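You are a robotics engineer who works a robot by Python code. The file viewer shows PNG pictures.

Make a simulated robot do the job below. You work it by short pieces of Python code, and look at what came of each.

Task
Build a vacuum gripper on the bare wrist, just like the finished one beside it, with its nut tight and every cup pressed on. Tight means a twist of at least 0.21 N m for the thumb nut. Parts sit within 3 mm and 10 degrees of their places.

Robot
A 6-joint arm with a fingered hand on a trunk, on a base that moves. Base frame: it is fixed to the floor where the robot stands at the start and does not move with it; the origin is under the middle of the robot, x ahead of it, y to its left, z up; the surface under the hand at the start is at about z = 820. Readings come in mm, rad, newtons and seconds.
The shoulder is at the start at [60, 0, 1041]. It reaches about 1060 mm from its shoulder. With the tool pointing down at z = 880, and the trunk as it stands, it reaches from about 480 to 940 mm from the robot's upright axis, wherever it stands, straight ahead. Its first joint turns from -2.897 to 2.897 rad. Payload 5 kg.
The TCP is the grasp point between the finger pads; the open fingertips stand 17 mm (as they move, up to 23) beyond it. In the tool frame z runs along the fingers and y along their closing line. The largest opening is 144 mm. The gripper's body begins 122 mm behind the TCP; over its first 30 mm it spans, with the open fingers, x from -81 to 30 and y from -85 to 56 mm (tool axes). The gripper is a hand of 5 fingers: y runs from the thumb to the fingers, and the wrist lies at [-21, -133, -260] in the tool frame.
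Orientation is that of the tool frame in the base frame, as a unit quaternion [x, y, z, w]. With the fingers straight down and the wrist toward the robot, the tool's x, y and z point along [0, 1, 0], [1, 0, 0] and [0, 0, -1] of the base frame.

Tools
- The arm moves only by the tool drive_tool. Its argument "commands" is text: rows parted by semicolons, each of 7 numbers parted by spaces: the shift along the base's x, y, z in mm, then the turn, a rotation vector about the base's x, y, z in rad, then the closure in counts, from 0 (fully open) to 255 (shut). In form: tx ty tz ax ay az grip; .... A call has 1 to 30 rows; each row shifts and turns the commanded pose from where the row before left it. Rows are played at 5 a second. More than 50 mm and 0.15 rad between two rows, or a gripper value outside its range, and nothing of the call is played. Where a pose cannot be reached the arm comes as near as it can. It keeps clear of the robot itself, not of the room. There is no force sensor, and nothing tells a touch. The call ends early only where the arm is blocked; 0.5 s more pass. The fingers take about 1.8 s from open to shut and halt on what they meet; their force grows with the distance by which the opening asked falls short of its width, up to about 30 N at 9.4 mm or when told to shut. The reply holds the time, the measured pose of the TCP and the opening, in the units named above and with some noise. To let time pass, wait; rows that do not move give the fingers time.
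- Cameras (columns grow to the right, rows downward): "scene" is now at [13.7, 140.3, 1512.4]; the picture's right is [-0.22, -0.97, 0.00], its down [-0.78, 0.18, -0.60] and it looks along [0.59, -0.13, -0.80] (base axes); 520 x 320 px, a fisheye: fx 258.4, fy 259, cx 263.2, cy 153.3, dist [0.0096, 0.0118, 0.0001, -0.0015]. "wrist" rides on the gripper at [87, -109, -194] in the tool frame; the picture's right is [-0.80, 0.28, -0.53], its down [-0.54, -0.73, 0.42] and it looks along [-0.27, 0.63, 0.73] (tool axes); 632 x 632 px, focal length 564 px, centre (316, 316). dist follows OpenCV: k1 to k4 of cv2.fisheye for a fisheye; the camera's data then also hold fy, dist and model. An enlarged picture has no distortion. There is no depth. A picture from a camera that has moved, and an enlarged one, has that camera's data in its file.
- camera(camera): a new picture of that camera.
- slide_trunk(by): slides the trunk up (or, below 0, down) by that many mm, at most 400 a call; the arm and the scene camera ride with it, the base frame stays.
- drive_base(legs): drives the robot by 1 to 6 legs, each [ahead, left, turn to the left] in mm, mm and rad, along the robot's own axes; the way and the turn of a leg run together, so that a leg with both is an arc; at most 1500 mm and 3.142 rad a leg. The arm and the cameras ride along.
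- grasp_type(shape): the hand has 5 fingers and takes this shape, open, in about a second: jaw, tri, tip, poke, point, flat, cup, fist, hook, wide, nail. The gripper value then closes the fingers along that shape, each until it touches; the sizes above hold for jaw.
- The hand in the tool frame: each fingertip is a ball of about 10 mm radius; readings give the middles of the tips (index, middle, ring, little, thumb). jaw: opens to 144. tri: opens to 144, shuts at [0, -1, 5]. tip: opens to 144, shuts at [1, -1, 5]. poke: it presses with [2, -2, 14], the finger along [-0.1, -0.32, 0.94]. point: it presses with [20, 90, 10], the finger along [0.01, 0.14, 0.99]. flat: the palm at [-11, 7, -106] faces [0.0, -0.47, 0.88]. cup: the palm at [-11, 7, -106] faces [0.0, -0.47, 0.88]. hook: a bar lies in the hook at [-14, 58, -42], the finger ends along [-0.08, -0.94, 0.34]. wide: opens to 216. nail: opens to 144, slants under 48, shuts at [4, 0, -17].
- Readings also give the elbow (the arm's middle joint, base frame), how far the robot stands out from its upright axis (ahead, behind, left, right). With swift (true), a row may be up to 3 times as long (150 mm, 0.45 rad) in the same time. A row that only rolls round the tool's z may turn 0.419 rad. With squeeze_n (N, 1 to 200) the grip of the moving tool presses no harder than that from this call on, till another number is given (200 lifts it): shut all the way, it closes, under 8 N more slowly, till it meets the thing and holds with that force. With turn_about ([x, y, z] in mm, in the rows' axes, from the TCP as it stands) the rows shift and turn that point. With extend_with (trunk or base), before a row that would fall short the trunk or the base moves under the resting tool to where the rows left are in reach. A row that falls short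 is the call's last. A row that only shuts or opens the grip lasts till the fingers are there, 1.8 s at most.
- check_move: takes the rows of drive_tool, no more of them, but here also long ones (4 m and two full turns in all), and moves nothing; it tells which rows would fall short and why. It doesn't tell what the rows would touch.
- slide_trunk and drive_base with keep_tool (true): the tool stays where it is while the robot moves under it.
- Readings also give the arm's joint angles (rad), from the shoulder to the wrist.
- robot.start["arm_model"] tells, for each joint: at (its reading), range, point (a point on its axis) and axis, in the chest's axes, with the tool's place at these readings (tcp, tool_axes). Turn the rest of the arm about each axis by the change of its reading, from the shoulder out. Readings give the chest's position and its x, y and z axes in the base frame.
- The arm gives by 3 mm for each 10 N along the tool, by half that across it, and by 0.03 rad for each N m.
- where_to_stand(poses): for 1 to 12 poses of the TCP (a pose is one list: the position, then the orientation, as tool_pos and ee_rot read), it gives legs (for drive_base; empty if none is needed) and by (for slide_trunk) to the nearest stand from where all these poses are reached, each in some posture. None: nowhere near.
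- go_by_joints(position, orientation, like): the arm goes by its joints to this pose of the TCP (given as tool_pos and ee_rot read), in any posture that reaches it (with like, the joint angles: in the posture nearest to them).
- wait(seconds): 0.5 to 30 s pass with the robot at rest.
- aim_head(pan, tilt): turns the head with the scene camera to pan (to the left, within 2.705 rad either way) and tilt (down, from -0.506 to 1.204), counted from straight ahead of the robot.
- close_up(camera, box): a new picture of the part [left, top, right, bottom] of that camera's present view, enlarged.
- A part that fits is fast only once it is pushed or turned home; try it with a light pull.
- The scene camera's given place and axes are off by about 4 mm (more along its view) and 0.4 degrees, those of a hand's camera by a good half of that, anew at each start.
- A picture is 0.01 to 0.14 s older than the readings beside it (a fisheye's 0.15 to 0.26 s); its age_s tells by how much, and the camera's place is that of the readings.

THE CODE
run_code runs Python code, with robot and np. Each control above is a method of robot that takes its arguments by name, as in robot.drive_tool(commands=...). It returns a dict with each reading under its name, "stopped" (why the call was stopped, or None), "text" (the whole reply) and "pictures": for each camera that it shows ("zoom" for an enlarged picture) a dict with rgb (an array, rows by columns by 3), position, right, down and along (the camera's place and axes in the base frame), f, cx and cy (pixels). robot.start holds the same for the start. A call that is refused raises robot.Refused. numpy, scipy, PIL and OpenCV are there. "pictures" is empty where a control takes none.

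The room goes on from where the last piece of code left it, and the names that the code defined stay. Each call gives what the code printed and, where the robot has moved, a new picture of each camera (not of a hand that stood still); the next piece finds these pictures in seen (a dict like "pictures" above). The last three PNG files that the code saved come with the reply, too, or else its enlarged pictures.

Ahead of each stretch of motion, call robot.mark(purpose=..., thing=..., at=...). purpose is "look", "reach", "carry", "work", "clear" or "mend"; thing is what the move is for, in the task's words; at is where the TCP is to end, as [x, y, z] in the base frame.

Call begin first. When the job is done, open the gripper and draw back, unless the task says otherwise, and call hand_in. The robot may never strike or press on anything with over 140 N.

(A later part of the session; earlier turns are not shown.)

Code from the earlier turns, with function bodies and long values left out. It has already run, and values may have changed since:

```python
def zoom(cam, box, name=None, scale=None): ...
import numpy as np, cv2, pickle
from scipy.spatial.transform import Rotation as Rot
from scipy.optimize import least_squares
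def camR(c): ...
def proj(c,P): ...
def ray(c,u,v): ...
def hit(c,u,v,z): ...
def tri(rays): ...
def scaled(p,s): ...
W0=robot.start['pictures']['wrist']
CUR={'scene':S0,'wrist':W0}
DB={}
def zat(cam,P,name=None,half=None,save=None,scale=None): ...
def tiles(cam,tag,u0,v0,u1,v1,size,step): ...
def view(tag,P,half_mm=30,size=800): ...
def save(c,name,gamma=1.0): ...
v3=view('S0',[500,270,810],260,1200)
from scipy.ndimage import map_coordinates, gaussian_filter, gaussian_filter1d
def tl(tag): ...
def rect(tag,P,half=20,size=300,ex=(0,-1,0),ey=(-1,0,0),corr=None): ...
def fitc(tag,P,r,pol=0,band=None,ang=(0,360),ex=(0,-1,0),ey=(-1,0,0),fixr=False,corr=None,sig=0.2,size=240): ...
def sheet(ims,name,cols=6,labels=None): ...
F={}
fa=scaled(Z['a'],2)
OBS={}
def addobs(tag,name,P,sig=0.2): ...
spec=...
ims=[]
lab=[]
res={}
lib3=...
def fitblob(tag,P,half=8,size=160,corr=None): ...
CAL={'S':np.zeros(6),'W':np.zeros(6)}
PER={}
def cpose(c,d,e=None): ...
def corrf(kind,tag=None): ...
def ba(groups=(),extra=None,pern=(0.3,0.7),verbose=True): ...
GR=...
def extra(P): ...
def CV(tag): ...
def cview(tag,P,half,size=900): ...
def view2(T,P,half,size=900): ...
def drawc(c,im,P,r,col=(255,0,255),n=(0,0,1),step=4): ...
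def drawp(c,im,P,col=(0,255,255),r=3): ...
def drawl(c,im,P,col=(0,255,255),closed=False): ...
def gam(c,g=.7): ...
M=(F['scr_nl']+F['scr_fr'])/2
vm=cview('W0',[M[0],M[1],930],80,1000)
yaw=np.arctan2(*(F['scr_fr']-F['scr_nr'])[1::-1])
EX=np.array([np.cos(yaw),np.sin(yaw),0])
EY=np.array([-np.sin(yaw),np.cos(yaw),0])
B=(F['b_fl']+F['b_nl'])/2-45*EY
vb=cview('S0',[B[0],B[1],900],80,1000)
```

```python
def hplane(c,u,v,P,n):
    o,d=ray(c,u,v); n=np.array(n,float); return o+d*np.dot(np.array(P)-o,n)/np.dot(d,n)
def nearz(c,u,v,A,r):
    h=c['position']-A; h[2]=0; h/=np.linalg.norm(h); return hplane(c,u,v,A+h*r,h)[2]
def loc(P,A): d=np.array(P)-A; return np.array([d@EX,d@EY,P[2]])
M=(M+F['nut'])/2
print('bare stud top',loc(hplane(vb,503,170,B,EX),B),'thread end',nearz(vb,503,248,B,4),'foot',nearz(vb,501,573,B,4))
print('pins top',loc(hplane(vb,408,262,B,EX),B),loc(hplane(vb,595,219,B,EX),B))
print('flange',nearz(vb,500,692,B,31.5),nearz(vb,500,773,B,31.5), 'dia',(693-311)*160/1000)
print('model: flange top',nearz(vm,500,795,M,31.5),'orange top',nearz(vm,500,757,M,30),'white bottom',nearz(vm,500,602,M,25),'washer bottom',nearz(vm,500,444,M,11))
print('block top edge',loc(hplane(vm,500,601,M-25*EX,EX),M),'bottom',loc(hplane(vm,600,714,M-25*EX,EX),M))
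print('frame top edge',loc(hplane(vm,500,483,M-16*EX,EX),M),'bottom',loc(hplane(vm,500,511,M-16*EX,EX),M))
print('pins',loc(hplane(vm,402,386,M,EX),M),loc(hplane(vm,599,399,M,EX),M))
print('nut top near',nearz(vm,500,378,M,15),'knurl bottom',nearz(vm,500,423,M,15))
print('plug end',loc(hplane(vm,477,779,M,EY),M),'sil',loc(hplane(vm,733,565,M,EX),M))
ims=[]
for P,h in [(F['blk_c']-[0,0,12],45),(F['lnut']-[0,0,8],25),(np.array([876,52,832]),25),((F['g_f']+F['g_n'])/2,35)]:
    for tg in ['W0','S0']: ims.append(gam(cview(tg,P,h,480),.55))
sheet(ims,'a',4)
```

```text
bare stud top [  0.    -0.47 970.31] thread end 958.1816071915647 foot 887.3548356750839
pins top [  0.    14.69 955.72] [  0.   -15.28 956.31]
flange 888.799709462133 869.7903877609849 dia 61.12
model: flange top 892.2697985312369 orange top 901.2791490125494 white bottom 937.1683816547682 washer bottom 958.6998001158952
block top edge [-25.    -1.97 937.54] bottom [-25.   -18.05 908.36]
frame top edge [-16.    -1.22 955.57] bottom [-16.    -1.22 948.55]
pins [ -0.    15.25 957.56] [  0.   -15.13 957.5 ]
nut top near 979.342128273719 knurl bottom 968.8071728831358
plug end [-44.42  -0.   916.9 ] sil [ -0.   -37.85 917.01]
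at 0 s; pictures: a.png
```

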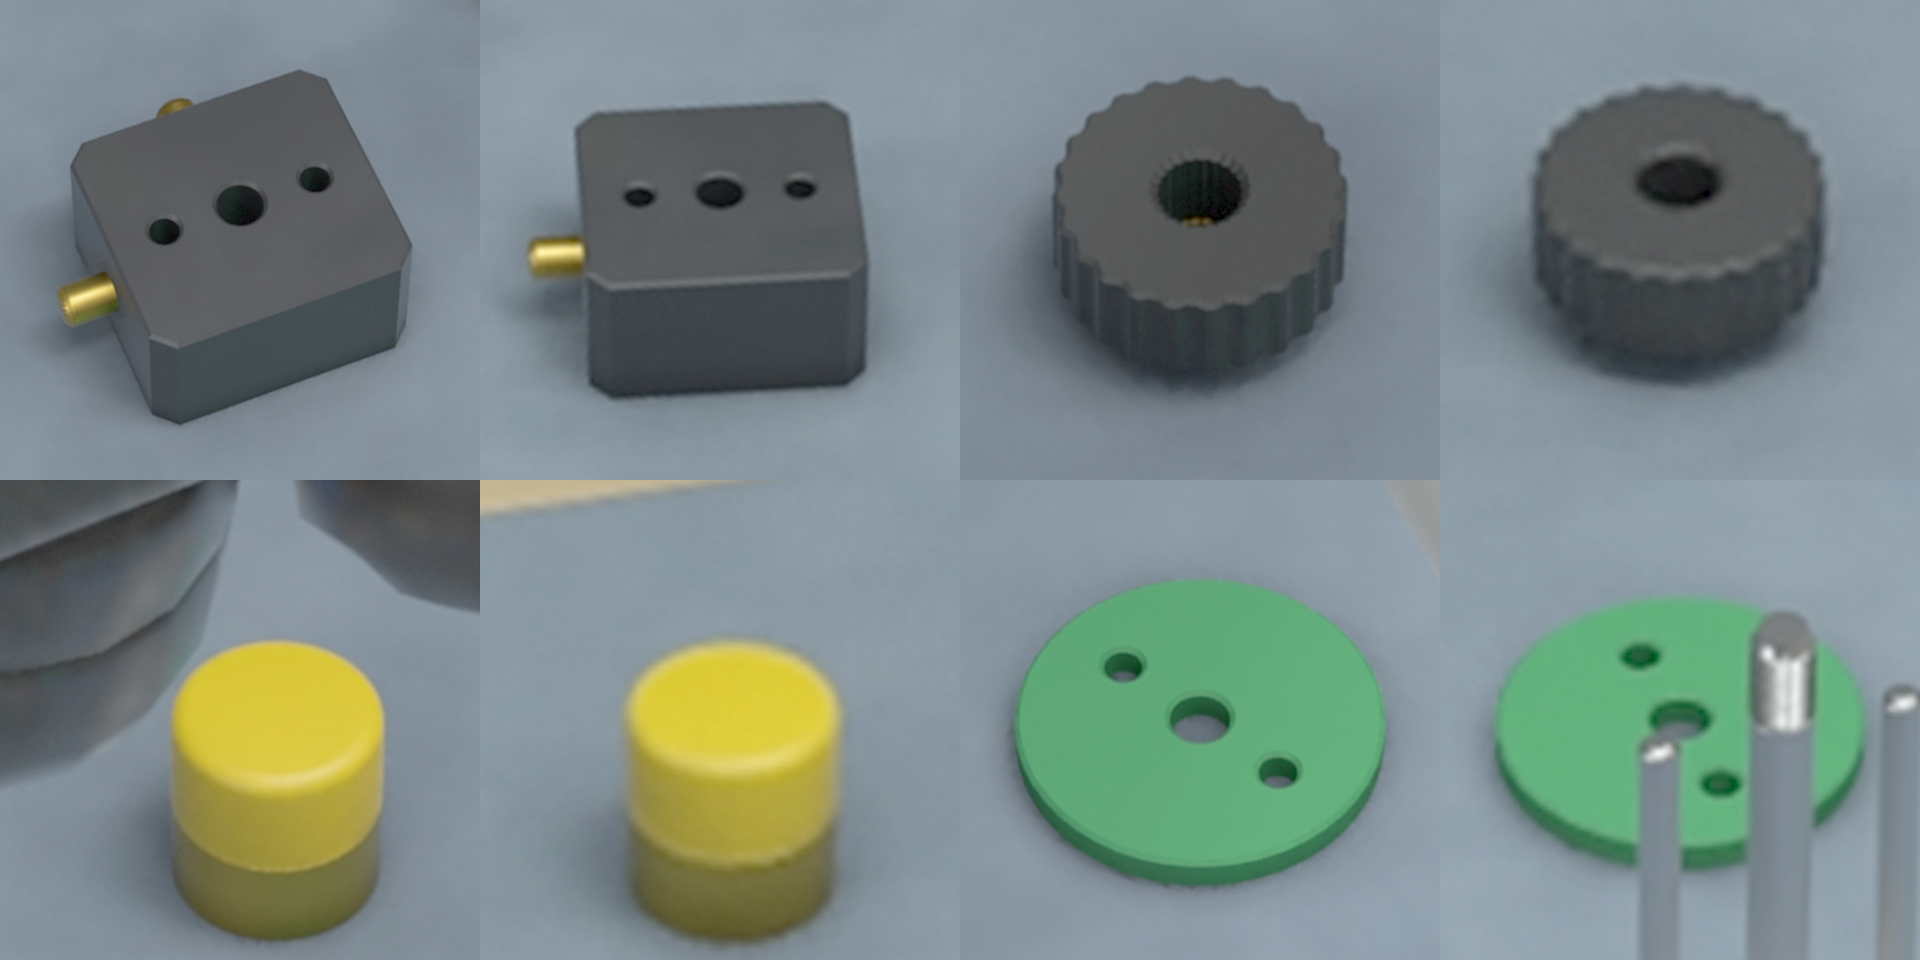

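```python
tp=np.array(robot.start['tool_pos']); R_t=Rot.from_quat(robot.start['ee_rot']).as_matrix()
tips=tp+np.array(robot.start['fingertips'])@R_t.T; print(tips)
DB['S0']+=[robot.close_up(camera='scene',box=b)['pictures']['zoom'] for b in ([160,15,232,87],[100,0,172,72],[150,0,222,72])]
DB['W0']+=[robot.close_up(camera='wrist',box=b)['pictures']['zoom'] for b in ([370,170,474,274],[380,260,484,364],[180,528,284,632])]
ims=[]
for tg,P,h in [('S0',tips[4]+[0,0,20],45),('S0',tips[1]+[0,0,20],55),('W0',tips[0]+[0,-10,10],40)]:
    c=cview(tg,P,h,640); im=gam(c,.55)
    for t in tips:
        drawc(c,im,t,10,n=t-c['position'],step=10); drawp(c,im,t)
    ims.append(im)
sheet(ims,'a',3)
AM=robot.start['arm_model']
kin=r'''
Q0=np.array(AM['at']); AX=np.array(AM['axis']); PT=np.array(AM['point']); RNG=np.array(AM['range']); JI=[0,1,3,4,5,6]
TCP0=np.array(AM['tcp']); RT0=np.array(AM['tool_axes']).T
U,S_,Vt=np.linalg.svd(RT0); RT0=U@Vt
def fk(q,chest=(0.6,1.3,1040.8),full=False):
    R=np.eye(3); t=np.zeros(3); pts=[]; axs=[]
    for i in JI:
        a=AX[i]/np.linalg.norm(AX[i]); pts.append(R@PT[i]+t+chest); axs.append(R@a)
        Ri=Rot.from_rotvec(a*(q[i]-Q0[i])).as_matrix(); ti=PT[i]-Ri@PT[i]
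        t=R@ti+t; R=R@Ri
    p=R@TCP0+t+chest; Rt=R@RT0
    return (p,Rt,np.array(pts),np.array(axs)) if full else (p,Rt)
def ik(p,R,q0,chest=(0.6,1.3,1040.8)):
    q=np.array(q0,float).copy()
    for it in range(60):
        pp,RR,pts,axs=fk(q,chest,True)
        e=np.concatenate([(p-pp)/300,Rot.from_matrix(R@RR.T).as_rotvec()])
        if np.linalg.norm(e)<1e-4: break
        J=np.vstack([np.cross(axs,pp-pts).T/300,axs.T])
        dq=np.linalg.solve(J.T@J+1e-4*np.eye(6),J.T@e); dq*=min(1,0.3/np.abs(dq).max())
        q[JI]+=dq
    ok=np.linalg.norm(e)<2e-3
    marg=np.minimum(q-RNG[:,0],RNG[:,1]-q)[JI].min()
    return q,ok,marg
RD=np.array([[0,1,0],[1,0,0],[0,0,-1.]]).T
def Rz(a): return Rot.from_euler('z',a,degrees=True).as_matrix()
def ori(yaw,rx=0,ry=0):
    """fingers down, yaw about base z (deg), then tilts about the tool's own x and y"""
    return Rz(yaw)@RD@Rot.from_euler('xy',[rx,ry],degrees=True).as_matrix()
'''
open('kin.py','w').write(kin); exec(kin)
p,R,pts,axs=fk(Q0,full=True); print(p,pts)
def sweep(P,chest=(0.6,1.3,1040.8),rx=0,ry=0,step=30):
    q,ok,m=ik(np.array(P,float),ori(0,rx,ry),Q0,chest); q00=q
    out={0:(q,ok,m)}
    for sgn in (1,-1):
        q=q00
        for a in range(5,241,5):
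            q,ok,m=ik(np.array(P,float),ori(sgn*a,rx,ry),q,chest)
            if a%step==0 or not ok or m<0: out[sgn*a]=(q,ok,m)
            if not ok or m<0: break
    for a in sorted(out): print(a,*out[a])
sweep([616,30,975])
```

```text
[[ 586.6  196.7 1173.1]
 [ 587.7  172.3 1172.7]
 [ 588.5  149.  1180.2]
 [ 586.3  126.6 1203.8]
 [ 422.8  187.2 1175.2]]
[ 504.7  187.2 1179.6] [[  60.3    0.7  869.4]
 [  60.2    0.5 1041.1]
 [   9.8  -26.5 1392.3]
 [ 125.    34.7 1434.1]
 [ 371.3  165.6 1439.8]
 [ 413.5  165.7 1383.9]]
-230 [ 0.09  0.68  0.    1.13 -0.37  2.27  3.11] True -0.10463254305184533
-210 [ 0.03  0.76  0.    0.99 -0.72  2.56  2.64] True 0.303463384855037
-180 [-0.07  0.79  0.    0.93 -1.23  2.85  1.94] True 0.016120235751451162
-150 [-0.17  0.71  0.    1.07 -1.28  2.58  1.72] True 0.28011782910003413
-120 [-0.25  0.56  0.    1.32 -1.2   2.16  1.63] True 0.7064770993506184
-90 [-0.3   0.37  0.    1.59 -1.14  1.71  1.52] True 0.9726777366751493
-60 [-0.28  0.19  0.    1.84 -1.08  1.25  1.33] True 0.7240889011922935
-30 [-0.18  0.05  0.    2.01 -0.88  0.79  0.94] True 0.5552242159820522
0 [-0.02  0.01  0.    2.05 -0.16  0.5  -0.09] True 0.5124656363995634
30 [ 0.12  0.09  0.    1.96  0.44  0.76 -1.27] True 0.6102294696455401
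60 [ 0.19  0.26  0.    1.75  0.39  1.21 -1.92] True 0.8173777197534959
90 [ 0.18  0.45  0.    1.48  0.14  1.66 -2.43] True 0.5727522399872038
120 [ 0.12  0.63  0.    1.21 -0.22  2.12 -2.97] True 0.03171134126120334
125 [ 0.1   0.65  0.    1.17 -0.29  2.19 -3.07] True -0.06934614600702549
at 0 s; pictures: a.png
```

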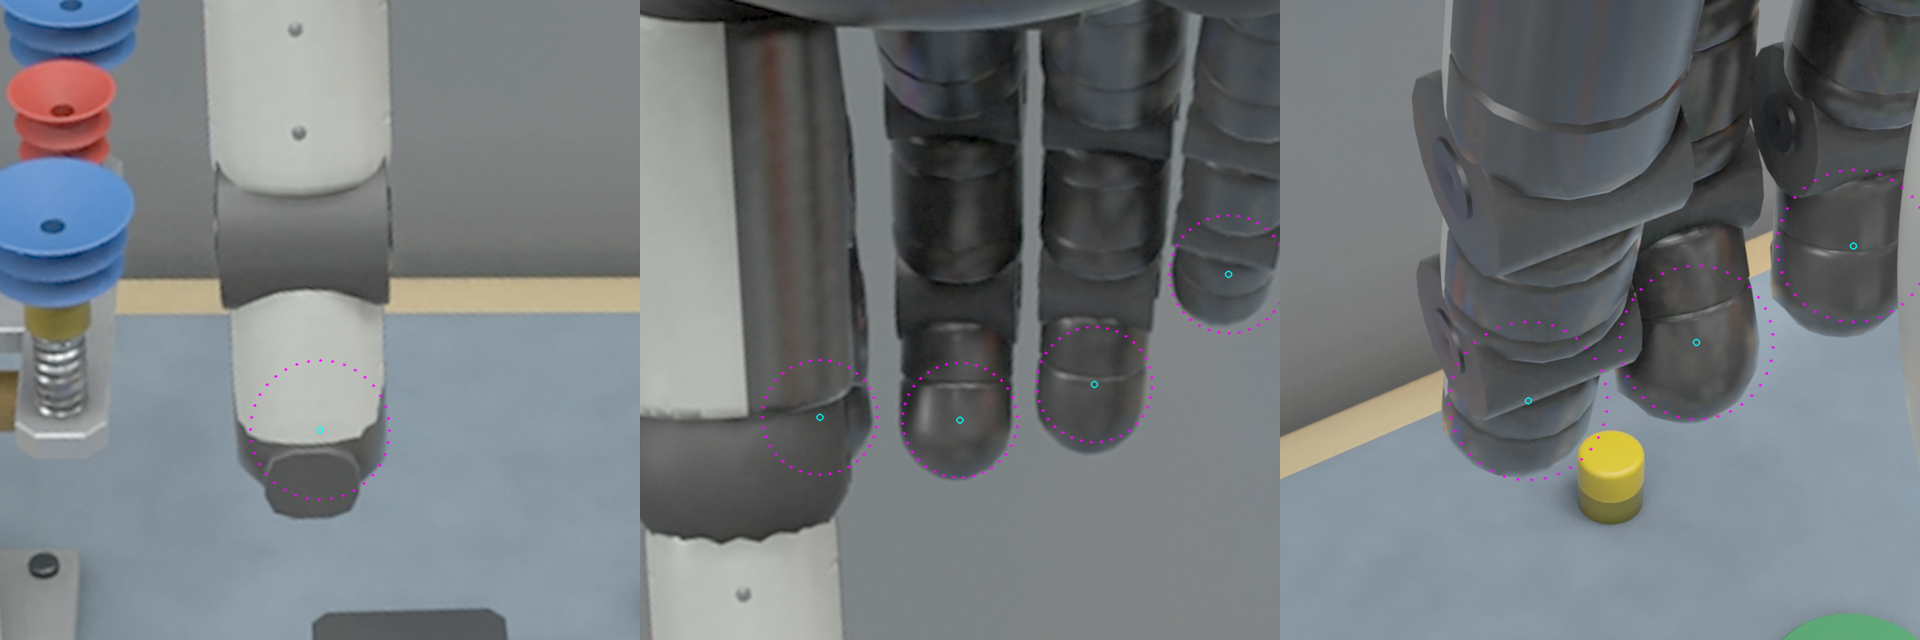

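```python
mot=r'''
from scipy.spatial.transform import Slerp
CAMT=np.array([[-0.80,0.28,-0.53],[-0.54,-0.73,0.42],[-0.27,0.63,0.73]]).T
LOG=[]
class St: pass
st=St()
def upd(r,quiet=False):
    st.r=r; st.p=np.array(r['tool_pos'],float); st.R=Rot.from_quat(r['ee_rot']).as_matrix(); st.q=np.array(r['joint angles']); st.chest=np.array(r['chest position']); st.tips=np.array(r['fingertips'],float); st.w=r['grip_width']
    for k,v in r.get('pictures',{}).items():
        if k in('scene','wrist'): CUR[k]=v
    if 'wrist' in r.get('pictures',{}) and 'R_CT' in globals():
        st.R=camR(CUR['wrist'])@R_CT.T
    LOG.append({k:v for k,v in r.items() if k not in('pictures','text')}|dict(cp=st.cp.copy(),cR=st.cR.copy(),g=st.g,R=st.R.copy()))
    if not quiet:
        print('t',r['t'],'stopped',r['stopped'],'| pos',st.p,'err',st.p-st.cp,'rot err mrad',1e3*Rot.from_matrix(st.R@st.cR.T).as_rotvec(),'| w',st.w,'g',st.g)
        print('  tips',st.tips[[0,1,4]].tolist(),'q',st.q,'chest z',st.chest[2])
def gw(w): return int(round(np.clip(255*(1-w/144.),0,255)))
def plan(wps,v=40,w=0.12,blend=40,ramp=2.0,endv=None):
    """wps: list of (p,R,grip); None keeps the one before. Corners are rounded."""
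    P=[st.cp];Rs=[st.cR];G=[st.g]
    for p,R,g in wps:
        P.append(P[-1] if p is None else np.array(p,float)); Rs.append(Rs[-1] if R is None else R); G.append(G[-1] if g is None else g)
    P=np.array(P); dense=[]
    L=np.linalg.norm(np.diff(P,axis=0),axis=1); A=np.array([Rot.from_matrix(Rs[i+1]@Rs[i].T).magnitude() for i in range(len(L))])
    vs=np.broadcast_to(np.array(v,float),L.shape); bl=np.broadcast_to(np.array(blend,float),(max(len(L)-1,1),))
    D=np.maximum(np.maximum(L/vs,A/w),1e-3); S=np.concatenate([[0],np.cumsum(D)])
    sl=Slerp(S,Rot.from_matrix(np.array(Rs)))
    def lin(s): return np.array([np.interp(s,S,P[:,k]) for k in range(3)])
    def pose(s):
        for i in range(1,len(P)-1):
            a=min(.5,bl[i-1]/max(L[i-1],1e-6))*D[i-1]; b=min(.5,bl[i-1]/max(L[i],1e-6))*D[i]; a=b=min(a,b)
            if a>0 and S[i]-a<s<S[i]+b:
                u=(s-S[i]+a)/(a+b); p=(1-u)**2*lin(S[i]-a)+2*u*(1-u)*P[i]+u*u*lin(S[i]+b)
                r0=(sl(S[i]-a)*sl(S[i]).inv()).as_rotvec(); r1=(sl(S[i]+b)*sl(S[i]).inv()).as_rotvec()
                return p,(Rot.from_rotvec((1-u)**2*r0+u*u*r1)*sl(S[i])).as_matrix()
        return lin(s),sl(min(s,S[-1])).as_matrix()
    tot=S[-1]; rp=min(ramp,tot); n=max(1,int(np.ceil(tot+rp-1e-6))); tt=np.linspace(0,n,n*50+1)
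    vel=np.minimum(1,np.minimum(tt,n-tt)/max(rp,1e-3)); ss=np.concatenate([[0],np.cumsum((vel[1:]+vel[:-1])/2)]); ss*=tot/ss[-1]
    return [(*pose(min(s,tot)),int(round(np.interp(s,S,G)))) for s in ss[50::50]]
def rows_of(poses,p=None,R=None):
    p=st.cp.copy() if p is None else p.copy(); R=st.cR.copy() if R is None else R.copy(); rows=[]
    for pp,RR,g in poses:
        d=np.round(pp-p,2); a=np.round(Rot.from_matrix(RR@R.T).as_rotvec(),5); p=p+d; R=Rot.from_rotvec(a).as_matrix()@R
        rows.append('%.2f %.2f %.2f %.5f %.5f %.5f %d'%(*d,*a,g))
    return rows,p,R
def kcheck(poses,verbose=True):
    q=st.q.copy(); mm=9; dq=0; bad=0
    for p,R,g in poses:
        q2,ok,m=ik(p,R,q,st.chest); mm=min(mm,m); dq=max(dq,np.abs(q2-q).max()); q=q2; bad+=not ok
    if verbose: print('rows',len(poses),'min joint margin %.2f'%mm,'max dq %.2f'%dq,'unreached',bad,'end q',q)
    return bad==0 and mm>0
def run(poses,quiet=False,**kw):
    n=len(poses); k=-(-n//30); m=-(-n//k)
    for i in range(0,n,m):
        rows,p,R=rows_of(poses[i:i+m])
        r=robot.drive_tool(commands='; '.join(rows),**kw)
        st.cp,st.cR,st.g=p,R,poses[i:i+m][-1][2]
        upd(r,quiet)
        if r['stopped']: print(r['text']); break
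    return r
def go(wps,v=40,w=0.12,blend=40,ramp=2.0,dry=False,**kw):
    poses=plan(wps,v,w,blend,ramp); ok=kcheck(poses,dry)
    if dry:
        if len(poses)<=30: print(robot.check_move(commands='; '.join(rows_of(poses)[0]))['text'])
        return poses
    assert ok,'not reachable by my model'
    return run(poses,**kw)
def grip(g,n=1,**kw):
    return run([(st.cp,st.cR,g)]*n,**kw)
def mark(purpose,thing,at): robot.mark(purpose=purpose,thing=thing,at=[round(float(x),1) for x in at])
'''
open('mot.py','w').write(mot); exec(mot)
st.cp=np.array(robot.start['tool_pos'],float); st.cR=RD.copy(); st.g=0
upd(robot.start)
print(RD.T@camR(W0), RD.T@(W0['position']-st.p))
mark('reach','orange adapter disc',[660,-440,835])
r=robot.grasp_type(shape='tri'); upd(r); print(r['text'])
r=go([([535,-10,1105],ori(-5),gw(110))])
print(r['text'])
```

```text
t 0.0 stopped None | pos [ 505.5  187.9 1178.6] err [0. 0. 0.] rot err mrad [0. 0. 0.] | w 143.5 g 0
  tips [[8.8, 81.1, 5.5], [-15.6, 82.2, 5.9], [-0.7, -82.7, 3.4]] q [-0.49 -0.27  0.    1.82 -0.67  1.21  0.25] chest z 1040.8
[[-0.8  -0.54 -0.27]
 [ 0.28 -0.72  0.63]
 [-0.53  0.42  0.73]] [  87.2 -108.  -195. ]
t 0.9 stopped None | pos [ 505.6  187.8 1178.7] err [ 0.1 -0.1  0.1] rot err mrad [-2.83  0.    0.  ] | w 143.2 g 0
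  tips [[12.7, 81.0, 5.4], [-11.6, 82.4, 6.4], [-0.7, -82.7, 3.4]] q [-0.49 -0.27  0.    1.82 -0.67  1.21  0.25] chest z 1040.8
t: 0.9
tool_pos: [505.6, 187.8, 1178.7]
ee_rot: [0.707, 0.707, -0.001, 0.001]
grip_width: 143.2
shape: tri
fingertips: [[12.7, 81.0, 5.4], [-11.6, 82.4, 6.4], [-35.8, -9.8, -72.1], [-51.8, -12.4, -81.0], [-0.7, -82.7, 3.4]]
joint angles: [-0.489, -0.271, 0.0, 1.822, -0.67, 1.21, 0.248]
elbow: [8.8, -25.7, 1392.8]
trunk travel left (down, up): [-450.0, 140.0]
robot x, y, heading: [1.1, 0.5, 0.003]
stands out: [613.0, 319.0, 319.0, 319.0]
chest position: [0.5, 1.3, 1040.8]
chest axes: [[1.0, 0.0, -0.0003], [0.0, 1.0, -0.0007], [0.0003, 0.0007, 1.0]]
head pan, tilt: [-0.223, 0.922]
t 3.0 stopped None | pos [ 534.4  -10.1 1106.3] err [-0.6 -0.1  1.3] rot err mrad [0.12 2.83 0.98] | w 108.5 g 60
  tips [[11.6, 64.7, 6.0], [-13.2, 64.1, 5.9], [0.3, -62.8, 5.5]] q [ 0.06 -0.31  0.    2.04 -0.26  0.9  -0.2 ] chest z 1040.8
t: 3.0
tool_pos: [534.4, -10.1, 1106.3]
ee_rot: [0.737, 0.676, -0.001, -0.001]
grip_width: 108.5
shape: tri
fingertips: [[11.6, 64.7, 6.0], [-13.2, 64.1, 5.9], [-34.7, -10.4, -79.0], [-50.3, -11.8, -88.0], [0.3, -62.8, 5.5]]
joint angles: [0.059, -0.311, 0.0, 2.035, -0.262, 0.902, -0.197]
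elbow: [-11.7, 5.8, 1392.6]
joints allow a turn about the tool's z of: [2.269, -1.92]
trunk travel left (down, up): [-450.0, 140.0]
robot x, y, heading: [1.1, 0.5, 0.003]
stands out: [637.0, 319.0, 319.0, 319.0]
chest position: [0.6, 0.9, 1040.8]
chest axes: [[1.0, 0.0, -0.0004], [0.0, 1.0, -0.0004], [0.0004, 0.0004, 1.0]]
head pan, tilt: [-0.223, 0.922]
at 3 s; pictures: scene, wrist
```

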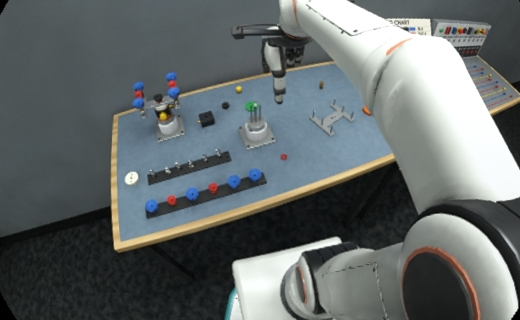

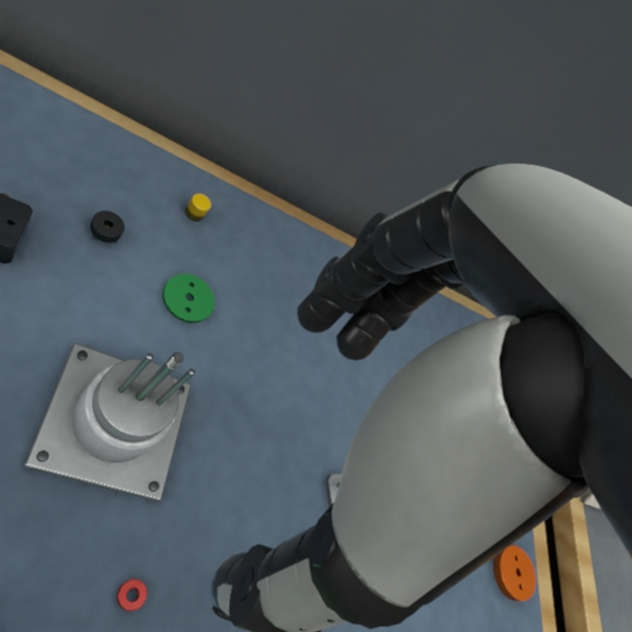

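```python
np.set_printoptions(precision=3,suppress=True,linewidth=160)
W1=CUR['wrist']; print(st.R.T@camR(W1), st.R.T@(W1['position']-st.p), CUR['scene']['position'],CUR['scene']['along'],CUR['scene']['right'])
np.set_printoptions(precision=2,suppress=True,linewidth=160)
def boxes(cam,tag,bs):
    DB.setdefault(tag,[])
    for b in bs:
        H,W=CUR[cam]['rgb'].shape[:2]; s=b[2] if len(b)>2 else (104 if cam=='wrist' else 72)
        u=int(np.clip(b[0]-s/2,0,W-s)); v=int(np.clip(b[1]-s/2,0,H-s))
        DB[tag].append(robot.close_up(camera=cam,box=[u,v,u+s,v+s])['pictures']['zoom'])
def snap(cam,tag,Ps,s=None):
    f=corrf(tag[0]); uv=proj(f(CUR[cam]),Ps)
    boxes(cam,tag,[(u,v)+((s,) if s else ()) for u,v in uv])
boxes('wrist','W1',[(155,385),(85,380),(60,445),(140,460),(132,590),(190,298),(107,227),(198,207),(20,225),(515,572),(335,320),(240,585)])
boxes('scene','S1',[(258,125),(283,150),(331,118),(322,88),(365,112),(235,98),(207,118),(165,115),(278,90)])
ims=[gam(cview('W1',[B[0],B[1],900],80,800),.7),gam(cview('S1',[700,-330,830],170,800),.7)]
sheet(ims,'a',2)
O=hit(corrf('W')(W1),518,572,828); print(O)
WS=hit(corrf('W')(W1),132,595,821); print(WS)
sheet([gam(cview('W1',O,45,500),.7),gam(cview('S1',O,45,500),.7),gam(cview('W1',WS,20,500),.7),gam(cview('S1',WS,20,500),.7)],'b',4)
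```

```text
[[-0.769 -0.604 -0.211]
 [ 0.35  -0.674  0.651]
 [-0.535  0.426  0.729]] [ 272.308 -161.724 -266.877] [  13.7  140.3 1512.4] [ 0.589 -0.135 -0.797] [-0.222 -0.975  0.001]
[ 694.16 -320.99  828.  ]
[482.91 137.99 821.  ]
at 3 s; pictures: a.png, b.png
```

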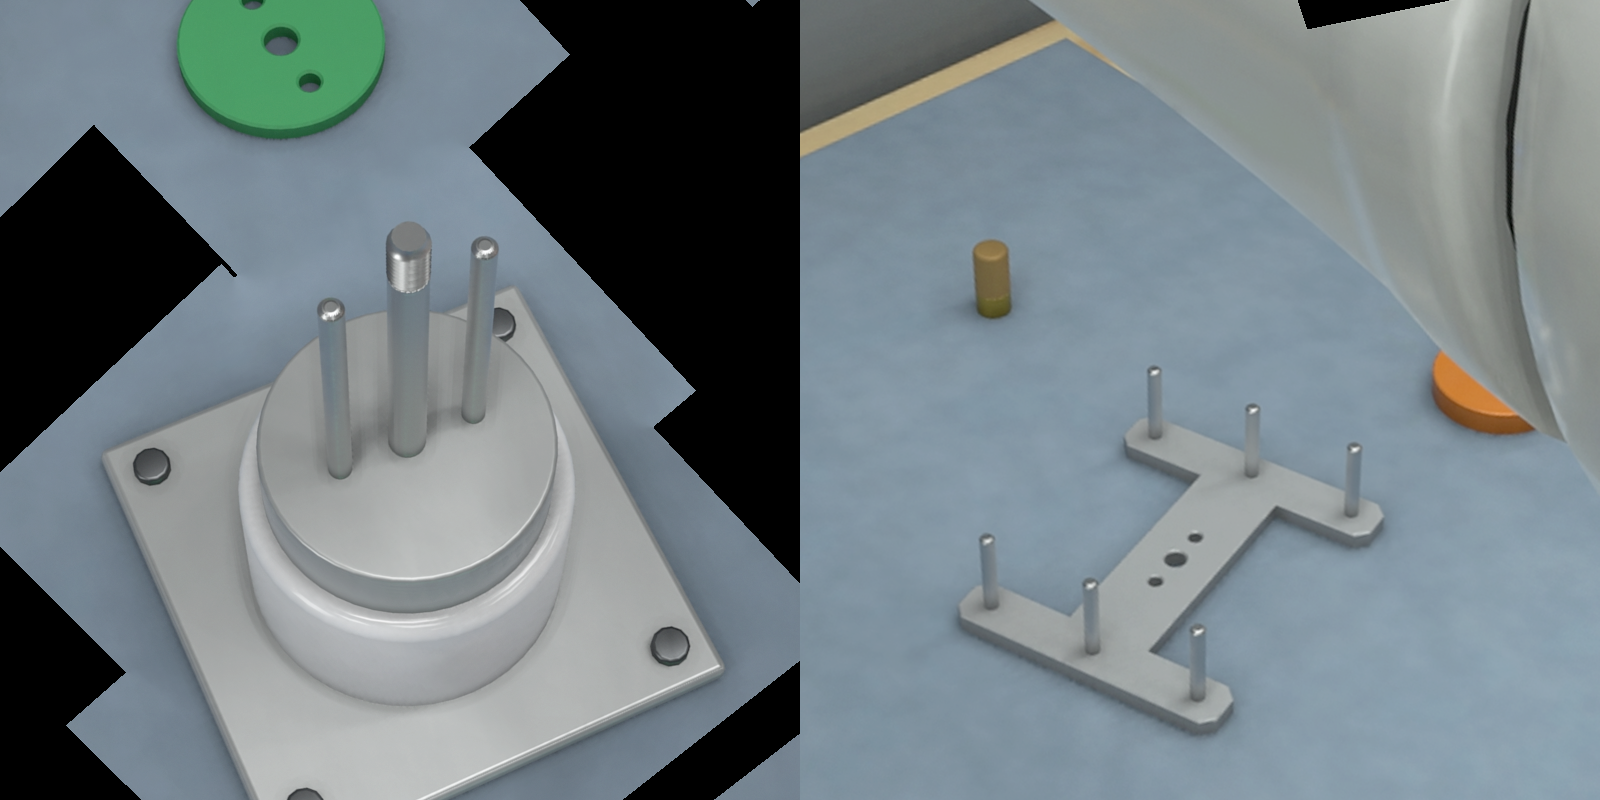

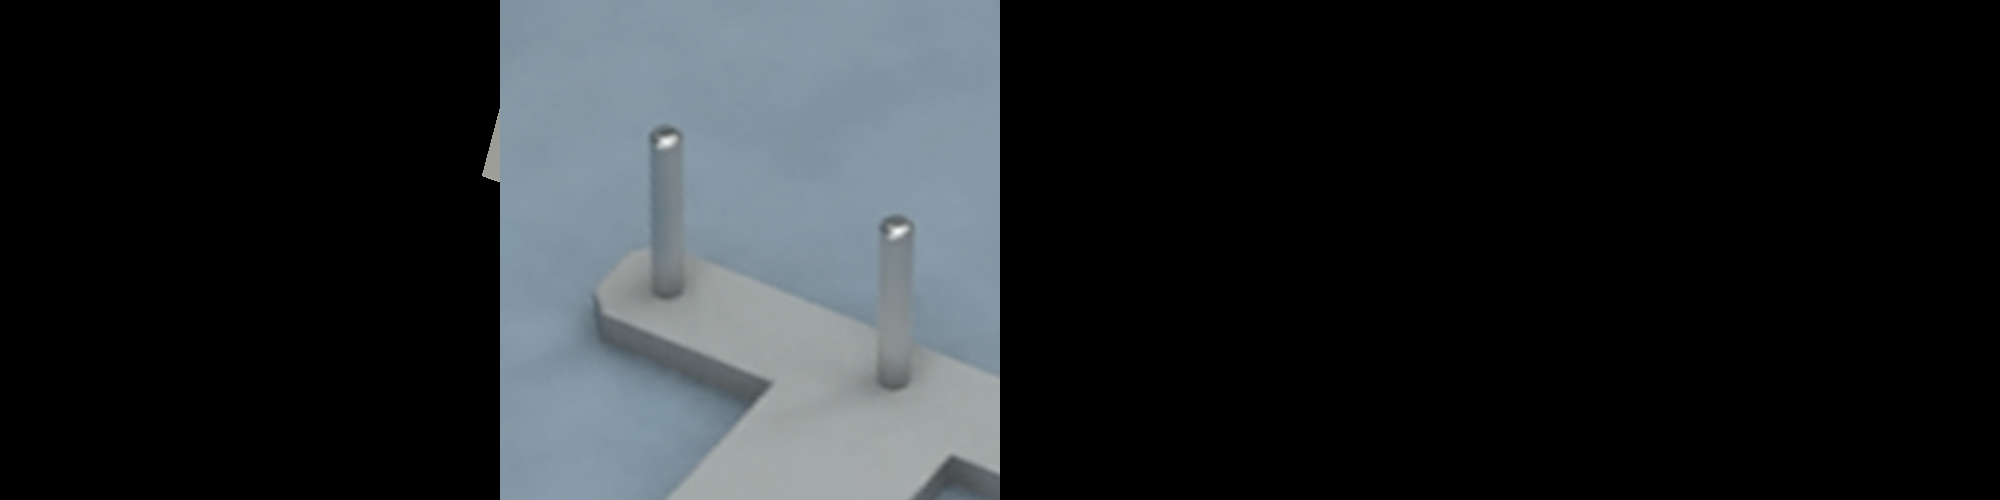

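```python
def look(scene=False):
    CUR['wrist']=robot.camera(camera='wrist')['pictures']['wrist']
    if scene: CUR['scene']=robot.camera(camera='scene')['pictures']['scene']
look(True)
np.set_printoptions(precision=4,suppress=True,linewidth=160)
W1=CUR['wrist']; print(st.R.T@camR(W1), st.R.T@(W1['position']-st.p), CUR['scene']['position'],CUR['scene']['along'],CUR['scene']['right'])
print(RD.T@camR(W0)); print(DB['W1'][0]['position'],W1['position'],seen['wrist']['position'])
np.set_printoptions(precision=2,suppress=True,linewidth=160)
O=hit(corrf('W')(W1),518,572,828); print(O)
WS=hit(corrf('W')(W1),132,595,821); print(WS)
sheet([gam(cview('W1',O,45,500),.7),gam(cview('S1',O,45,500),.7),gam(cview('W1',WS,20,500),.7),gam(cview('S1',WS,20,500),.7)],'b',4)
```

```text
[[-0.7973 -0.541  -0.2677]
 [ 0.2828 -0.7266  0.6262]
 [-0.5333  0.4235  0.7323]] [  87.9198 -109.4321 -193.8023] [  13.8  139.7 1512.5] [ 0.5885 -0.1346 -0.7972] [-0.2224 -0.975   0.0005]
[[-0.7962 -0.5432 -0.2665]
 [ 0.2841 -0.7245  0.6279]
 [-0.5342  0.4242  0.7312]]
[ 433.5   86.9 1300.4] [ 433.5   86.9 1300.4] [ 433.5   86.9 1300.4]
[ 640.81 -448.06  828.  ]
[494.54 -37.6  821.  ]
at 3 s; pictures: b.png
```

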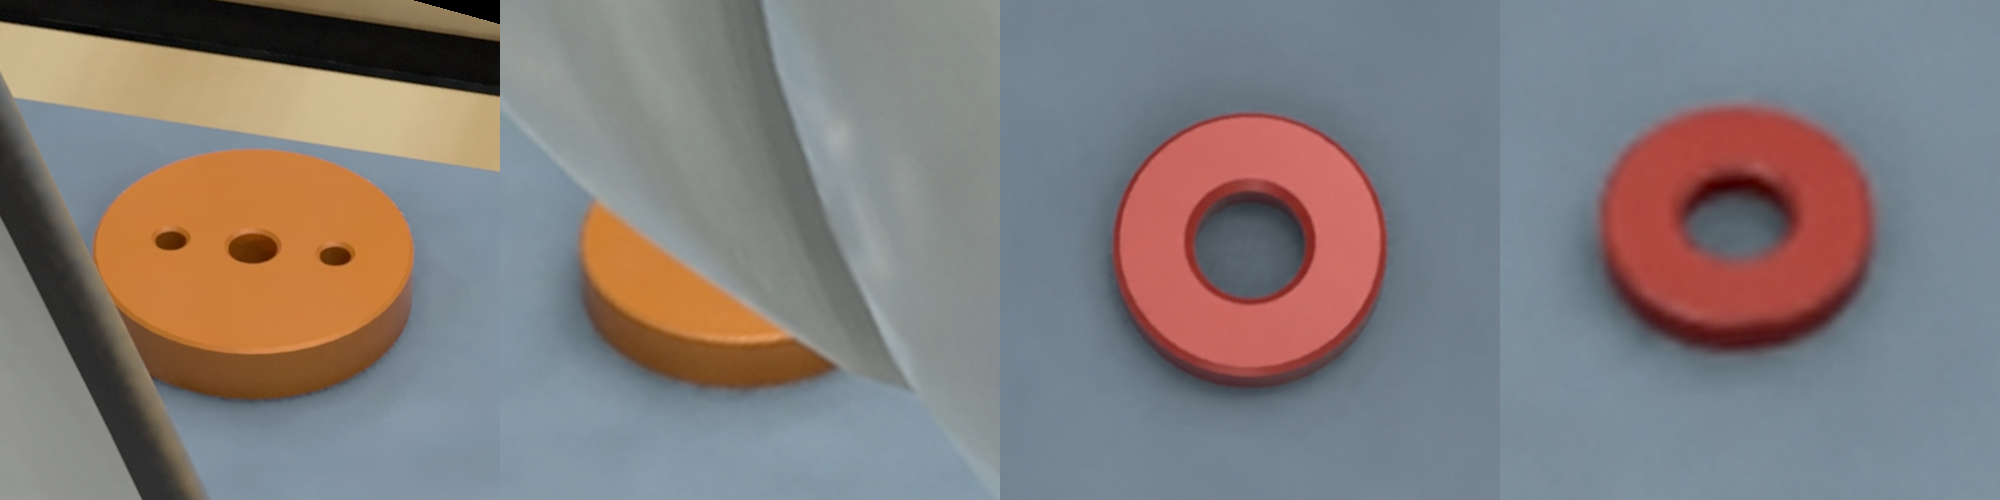

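```python
def obsc(tag,name,r,pol=1,band=2.0,sig=None,kind='c',P=None,**kw):
    """measure feature name in picture set tag; stores the raw ray"""
    f=corrf(tag[0],tag); P0=F[name] if P is None else P
    if kind=='b':
        Pm,rr,vis=fitblob(tag,P0,corr=f); Pm,rr,vis=fitblob(tag,Pm,corr=f)
    else:
        Pm,rr,vis=fitc(tag,P0,r,pol,band=band,size=160,corr=f,**kw)
    c=f(tl(tag)[0]); d=Pm-c['position']; OBS[(tag,name)]=(camR(c).T@(d/np.linalg.norm(d)),sig or (0.25 if tag[0]=='S' else 0.1))
    cv2.putText(vis,'%s %s %.2f'%(tag,name,rr),(2,12),0,.4,(255,255,255),1,cv2.LINE_AA); VIS.append(vis)
    return Pm,rr
VIS=[]
def flush(name='a',cols=10):
    sheet(VIS,name,cols); VIS.clear()
F['b_nr']=B-45*EX-45*EY
w1=cview('W1',[B[0],B[1],900],80,800)
F['p_l']=hit(w1,331,307,957); F['p_r']=hit(w1,485,246,957); F['stud']=hit(w1,409,239,970.3); F['flange']=np.array([B[0],B[1],888.]); F['wash']=WS.copy()
print(F['p_l'],F['p_r'],F['stud'])
for k in ['b_fl','b_nl','b_nr']: obsc('W1',k,4.3,kind='b')
obsc('S0','b_nr',4.3,kind='b')
for k in ['b_fl','b_nl','b_nr','scr_nl','scr_nr','scr_fr']: obsc('S1',k,4.3,kind='b')
for k in ['g_f','g_n','blk_r','fr_l','fr_r']:
    for tg in (['W1','S1'] if k[:2]!='fr' else ['S1']): obsc(tg,k,2.9)
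obsc('W1','lnut',4.4); obsc('S1','lnut',4.4); obsc('S1','fr_c',4.4)
for tg in ['W1','S1','S0']: obsc(tg,'wash',11,0)
for k in ['c_nl','c_nr']: obsc('S1',k,3)
obsc('W1','p_l',2.5,0,band=1.0,ang=(150,390));obsc('W1','p_r',2.5,0,band=1.0,ang=(150,390)); obsc('W1','stud',3.2,0,band=1.0)
flush()
ba(GR,extra,verbose=2)
```

```text
[611.18  44.14 957.  ] [614.78  14.56 957.  ] [612.9   29.34 970.3 ]
S [-0.76 -0.46  2.12  0.59 -2.01  9.  ] +- [1.71 1.7  2.28 1.88 1.85 1.83]
W [-1.   -0.12 -1.76 -6.11  3.61  2.29] +- [1.57 1.55 2.22 1.85 1.89 1.85]
cost 115.13629889279183 n 68
S0 [-0.    0.    0.03  0.04 -0.03  0.06] rms 0.20
S1 [-0.01 -0.01 -0.02 -0.02 -0.01  0.11] rms 0.22
W0 [ 0.11  0.28 -0.41 -1.29 -0.4   0.64] rms 0.10
W1 [-0.14 -0.28  0.38  0.95  0.59 -0.52] rms 1.25
b_fl [652.52  78.59 824.87] [2.05 2.01 2.23] [0.2  0.09 0.15 0.17]
b_nl [563.26  67.81 824.87] [2.02 1.94 2.23] [0.18 0.09 0.03 0.2 ]
b_nr [574.04 -21.4  824.87] [2.04 1.99 2.23] [0.08 0.28 0.26]
blk_c [721.48 195.85 847.05] [2.08 2.04 2.3 ] [0.1  0.02]
blk_l [719.21 210.68 847.05] [2.08 2.04 2.3 ] [0.04 0.01]
blk_r [724.12 181.02 847.04] [2.09 2.05 2.29] [0.31 0.35 2.29 0.15]
c_fl [ 766.05  409.16 1010.67] [2.06 2.03 2.16] [0.06 0.01]
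c_fr [ 780.3   290.01 1010.68] [2.04 2.03 2.16] [0.1  0.02]
c_ml [ 719.18  403.45 1010.9 ] [2.11 2.   2.25] [0.05 0.01]
c_mr [ 733.43  284.39 1010.9 ] [2.08 1.98 2.25] [0.08 0.02]
c_nl [ 672.7   397.9  1010.67] [1.99 1.93 2.15] [0.11 0.02 0.01]
c_nr [ 687.    278.75 1010.67] [1.96 1.93 2.16] [0.13 0.05 0.16]
fr_c [ 624.08 -270.2   825.01] [2.23 2.26 2.4 ] [0.06 0.01 0.05]
fr_l [ 618.05 -256.51  825.01] [2.21 2.24 2.4 ] [0.07 0.01 0.03]
fr_r [ 630.12 -283.89  825.01] [2.25 2.29 2.4 ] [0.08 0.02 0.14]
g_f [774.08  19.3  823.6 ] [2.15 2.16 2.39] [0.13 0.11 0.1  0.18]
g_n [744.9   12.38 823.6 ] [2.12 2.13 2.39] [0.21 0.16 0.17 0.18]
lnut [782.42 116.51 834.75] [2.14 2.14 2.38] [0.39 0.2  2.68 0.1 ]
nut [726.54 343.99 979.51] [2.16 2.   2.34] [0.05 0.01]
scr_fr [776.55 304.91 824.87] [2.16 2.11 2.24] [0.22 0.06 0.1 ]
scr_nl [676.45 383.41 824.85] [2.13 2.02 2.23] [0.13 0.06 0.19]
scr_nr [687.22 294.05 824.86] [2.12 2.01 2.23] [0.09 0.02 0.01]
wash [495.06 -39.1  818.03] [2.05 1.94 2.24] [0.2  0.66 0.55]
at 3 s; pictures: a.png
```

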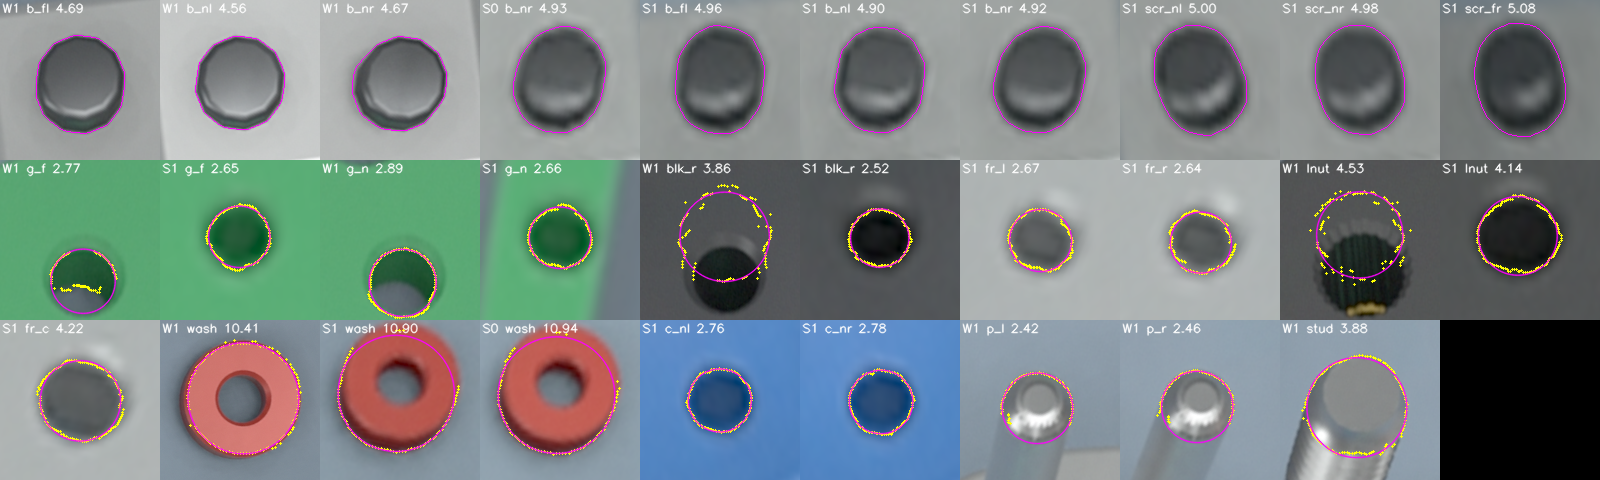

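```python
def obscol(tag,name,maskf,half,sig=None,P=None):
    f=corrf(tag[0],tag); P0=np.array(F[name] if P is None else P,float); size=240; s=2*half/size
    im=rect(tag,P0,half,size,corr=f); m=maskf(gaussian_filter(im,(1,1,0))).astype(np.uint8)
    n,l,stt,ce=cv2.connectedComponentsWithStats(m); k=1+stt[1:,4].argmax()
    h=cv2.convexHull(np.argwhere(l==k)[:,::-1].astype(np.int32)); Mo=cv2.moments(h); cx,cy=Mo['m10']/Mo['m00'],Mo['m01']/Mo['m00']
    vis=gam(im,.6); cv2.polylines(vis,[h],True,(255,0,255)); VIS.append(cv2.resize(vis,(160,160)))
    Pm=P0+np.array([0,-1,0])*(cx+.5-size/2)*s+np.array([-1,0,0])*(cy+.5-size/2)*s
    c=f(tl(tag)[0]); d=Pm-c['position']; OBS[(tag,name)]=(camR(c).T@(d/np.linalg.norm(d)),sig or (0.25 if tag[0]=='S' else 0.1))
    return Pm
red=lambda im:(im[...,0]>1.35*im[...,2])&(im[...,0]>1.35*im[...,1])
for k in [('W1','blk_r'),('W1','lnut')]: del OBS[k]
for tg in ['W1','S1','S0']: obscol(tg,'wash',red,17)
ba(GR,extra,pern=(.4,1.),verbose=0)
for k in ['g_f','g_n']: obsc('W1',k,2.9,0,band=1.0)
obsc('W1','blk_r',2.9); obsc('W1','lnut',4.4)
ba(GR,extra,pern=(.4,1.),verbose=2)
B=(F['b_fl']+F['b_nr'])/2; yaw=np.arctan2(*(F['b_fl']-F['b_nl'])[1::-1]); print('B',B,np.degrees(yaw),np.degrees(np.arctan2(*(F['b_nl']-F['b_nr'])[1::-1]))-90)
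EX=np.array([np.cos(yaw),np.sin(yaw),0]); EY=np.array([-np.sin(yaw),np.cos(yaw),0])
def oray(tag,name):
    c=corrf(tag[0],tag)(tl(tag)[0]); return c['position'],camR(c)@OBS[(tag,name)][0]
def oplane(tag,name,P,n):
    o,d=oray(tag,name); n=np.array(n,float); return o+d*np.dot(np.array(P)-o,n)/np.dot(d,n)
for k in ['p_l','p_r','stud']: print(k,loc(oplane('W1',k,B,EX),B))
w1=cview('W1',O,45,500); 
for k,(u,v) in {'o_f':(171,240),'o_c':(252,248),'o_n':(335,256)}.items(): 
    F[k]=hit(w1,u,v,828)
sheet([gam(w1),gam(cview('S1',O,45,500))],'b')
flush()
```

```text
S [-0.88 -1.16  2.84 -0.43 -3.08  7.38] +- [1.74 1.71 2.33 1.96 1.96 1.99]
W [-0.66  0.18 -1.34 -3.9   0.91  1.32] +- [1.58 1.56 2.23 1.98 1.94 1.95]
cost 9.746137702791554 n 68
S0 [ 0.01  0.01  0.02  0.04 -0.1   0.15] rms 0.10
S1 [-0.02 -0.03 -0.01 -0.06 -0.03  0.14] rms 0.10
W0 [-0.09  0.39 -0.27 -1.48 -0.37 -0.16] rms 0.02
W1 [ 0.06 -0.38  0.24  1.04  0.47  0.31] rms 0.02
b_fl [653.24  79.75 823.94] [2.1  2.04 2.25] [0.12 0.01 0.02 0.09]
b_nl [563.93  68.72 823.95] [2.07 1.96 2.25] [0.17 0.04 0.04 0.09]
b_nr [574.88 -20.54 823.94] [2.09 2.02 2.25] [0.02 0.13 0.09]
blk_c [721.59 197.26 846.44] [2.11 2.07 2.31] [0.04 0.01]
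blk_l [719.29 212.08 846.44] [2.11 2.06 2.31] [0.05 0.01]
blk_r [723.88 182.48 846.45] [2.11 2.07 2.31] [0.12 0.03 0.06 0.02]
c_fl [ 765.62  410.5  1010.16] [2.09 2.05 2.16] [0.05 0.01]
c_fr [ 780.1   291.38 1010.17] [2.07 2.06 2.17] [0.05 0.01]
c_ml [ 718.77  404.64 1010.38] [2.13 2.02 2.26] [0.05 0.01]
c_mr [ 733.28  285.61 1010.38] [2.11 2.   2.26] [0.01 0.  ]
c_nl [ 672.31  398.96 1010.16] [2.02 1.94 2.16] [0.04 0.01 0.04]
c_nr [ 686.87  279.85 1010.17] [1.99 1.95 2.16] [0.13 0.01 0.09]
fr_c [ 626.15 -269.67  823.09] [2.32 2.32 2.41] [0.06 0.01 0.06]
fr_l [ 620.07 -255.98  823.09] [2.3  2.29 2.41] [0.07 0.01 0.03]
fr_r [ 632.22 -283.34  823.08] [2.34 2.35 2.41] [0.07 0.02 0.16]
g_f [775.51  20.59 821.93] [2.19 2.2  2.4 ] [0.1  0.03 0.01 0.12]
g_n [746.34  13.56 821.93] [2.17 2.17 2.4 ] [0.1  0.03 0.02 0.08]
lnut [783.16 117.94 833.23] [2.17 2.16 2.39] [0.22 0.02 0.18 0.01]
nut [726.3  345.24 978.95] [2.18 2.01 2.35] [0.03 0.01]
scr_fr [776.59 306.51 823.95] [2.18 2.13 2.25] [0.14 0.02 0.12]
scr_nl [676.27 384.76 823.94] [2.15 2.04 2.24] [0.01 0.02 0.1 ]
scr_nr [687.27 295.39 823.95] [2.14 2.03 2.25] [0.06 0.02 0.03]
wash [495.27 -37.47 819.76] [2.11 1.97 2.24] [0.01 0.16 0.15]
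B [614.06  29.61 823.94] 7.041197975258648 6.993041319768039
p_l [ -0.    14.75 955.32]
p_r [  0.   -15.25 955.21]
stud [  0.    -0.26 968.35]
at 3 s; pictures: b.png, a.png
```

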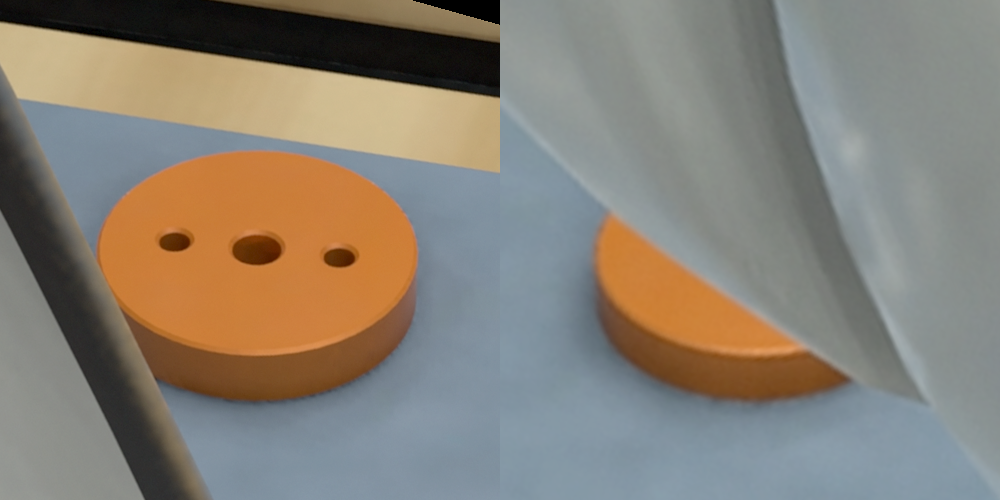

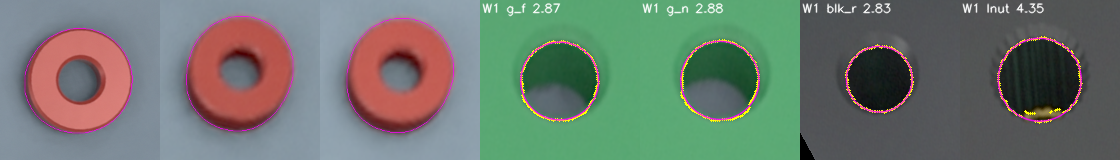

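```python
for k,r_ in [('o_f',2.9),('o_c',4.4),('o_n',2.9)]:
    F[k]=obsc('W1',k,r_,1,band=2)[0]; print(F[k])
VIS.clear()
d=F['o_f']-F['o_n']; al=np.degrees(np.arctan2(d[1],d[0])); print(al,np.linalg.norm(d))
yo=al-90
T=np.array([F['o_c'][0],F['o_c'][1],885])
wp=[([615,-330,1000],ori(yo*.8),gw(90)),(T+[0,0,30],ori(yo),gw(84)),(T,None,None)]
go(wp,v=45,dry=True)
r=go(wp,v=45,blend=80)
look(True)
```

```text
[ 654.25 -445.18  828.  ]
[ 639.64 -448.46  828.  ]
[ 625.02 -451.73  828.  ]
12.636433536240782 29.957761406832265
rows 15 min joint margin 0.53 max dq 0.12 unreached 0 end q [ 0.55  0.63  0.    1.43 -0.93  0.85  1.03]
every row is in reach
fingertips at the last pose, as now bent (base frame): [[664.0, -510.0, 880.0], [640.0, -515.0, 880.0], [602.0, -448.0, 965.0], [586.0, -449.0, 974.0], [625.0, -388.0, 881.0]]
t 7.0 stopped None | pos [ 638.9 -450.8  882.7] err [-0.74 -2.34 -2.3 ] rot err mrad [1.77 2.21 1.87] | w 84.5 g 106
  tips [[12.4, 51.9, 5.2], [-11.3, 52.5, 5.8], [-0.1, -53.8, 4.1]] q [ 0.55  0.63  0.    1.44 -0.93  0.85  1.03] chest z 1040.9
at 7 s; pictures: scene, wrist
```

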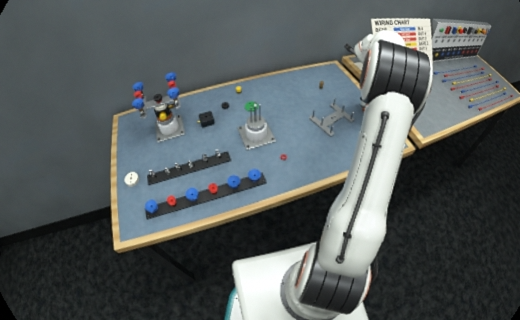

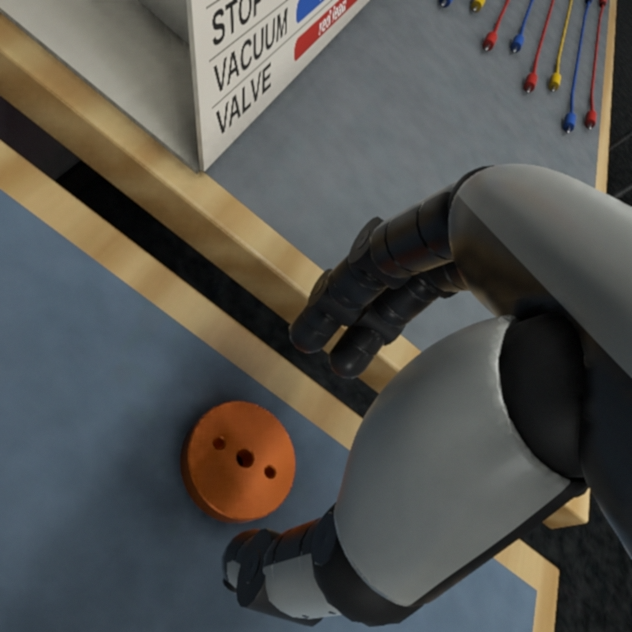

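```python
R_CT=(Rot.from_matrix([RD.T@camR(W0), LOG[2]['R'].T@camR(W1), st.R.T@camR(CUR['wrist'])]).mean()).as_matrix()
print(st.R.T@(CUR['wrist']['position']-st.p), 1e3*Rot.from_matrix(st.R.T@camR(CUR['wrist'])@R_CT.T).as_rotvec())
print(fk(st.q,st.chest)[0],st.p,st.r['robot x, y, heading'],st.r['chest axes'])
boxes('wrist','W2',[(243,458),(238,460,150),(320,330),(355,350),(250,570)])
for k,r_ in [('o_f',2.9),('o_c',4.4),('o_n',2.9)]: print(obsc('W2',k,r_,1,band=2.5))
f=corrf('W'); c=view2([f(p) for p in DB['W2']],F['o_c'],45,700)
ims=[gam(c)]
tips=st.p+st.tips@st.R.T
for t,h in [((tips[0]+tips[1])/2,28),(tips[4],22)]:
    c=view2([f(p) for p in DB['W2']],t,h,700); im=gam(c,.5)
    for t in tips: drawc(c,im,t,10,n=t-c['position'],step=6); drawp(c,im,t)
    ims.append(im)
sheet(ims,'b',3); flush()
```

```text
[  87.4  -110.08 -194.81] [0.64 0.35 0.57]
[ 638.37 -451.53  884.34] [ 638.9 -450.8  882.7] [1.1, 0.5, 0.003] [[1.0, 0.0, -0.0012], [0.0, 1.0, 0.0007], [0.0012, -0.0007, 1.0]]
(array([ 657.12, -446.61,  828.  ]), np.float64(3.1090237341307776))
(array([ 642.46, -450.26,  828.  ]), np.float64(4.893463674685868))
(array([ 628.09, -453.63,  828.  ]), np.float64(3.511495514902716))
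at 7 s; pictures: a.png
```

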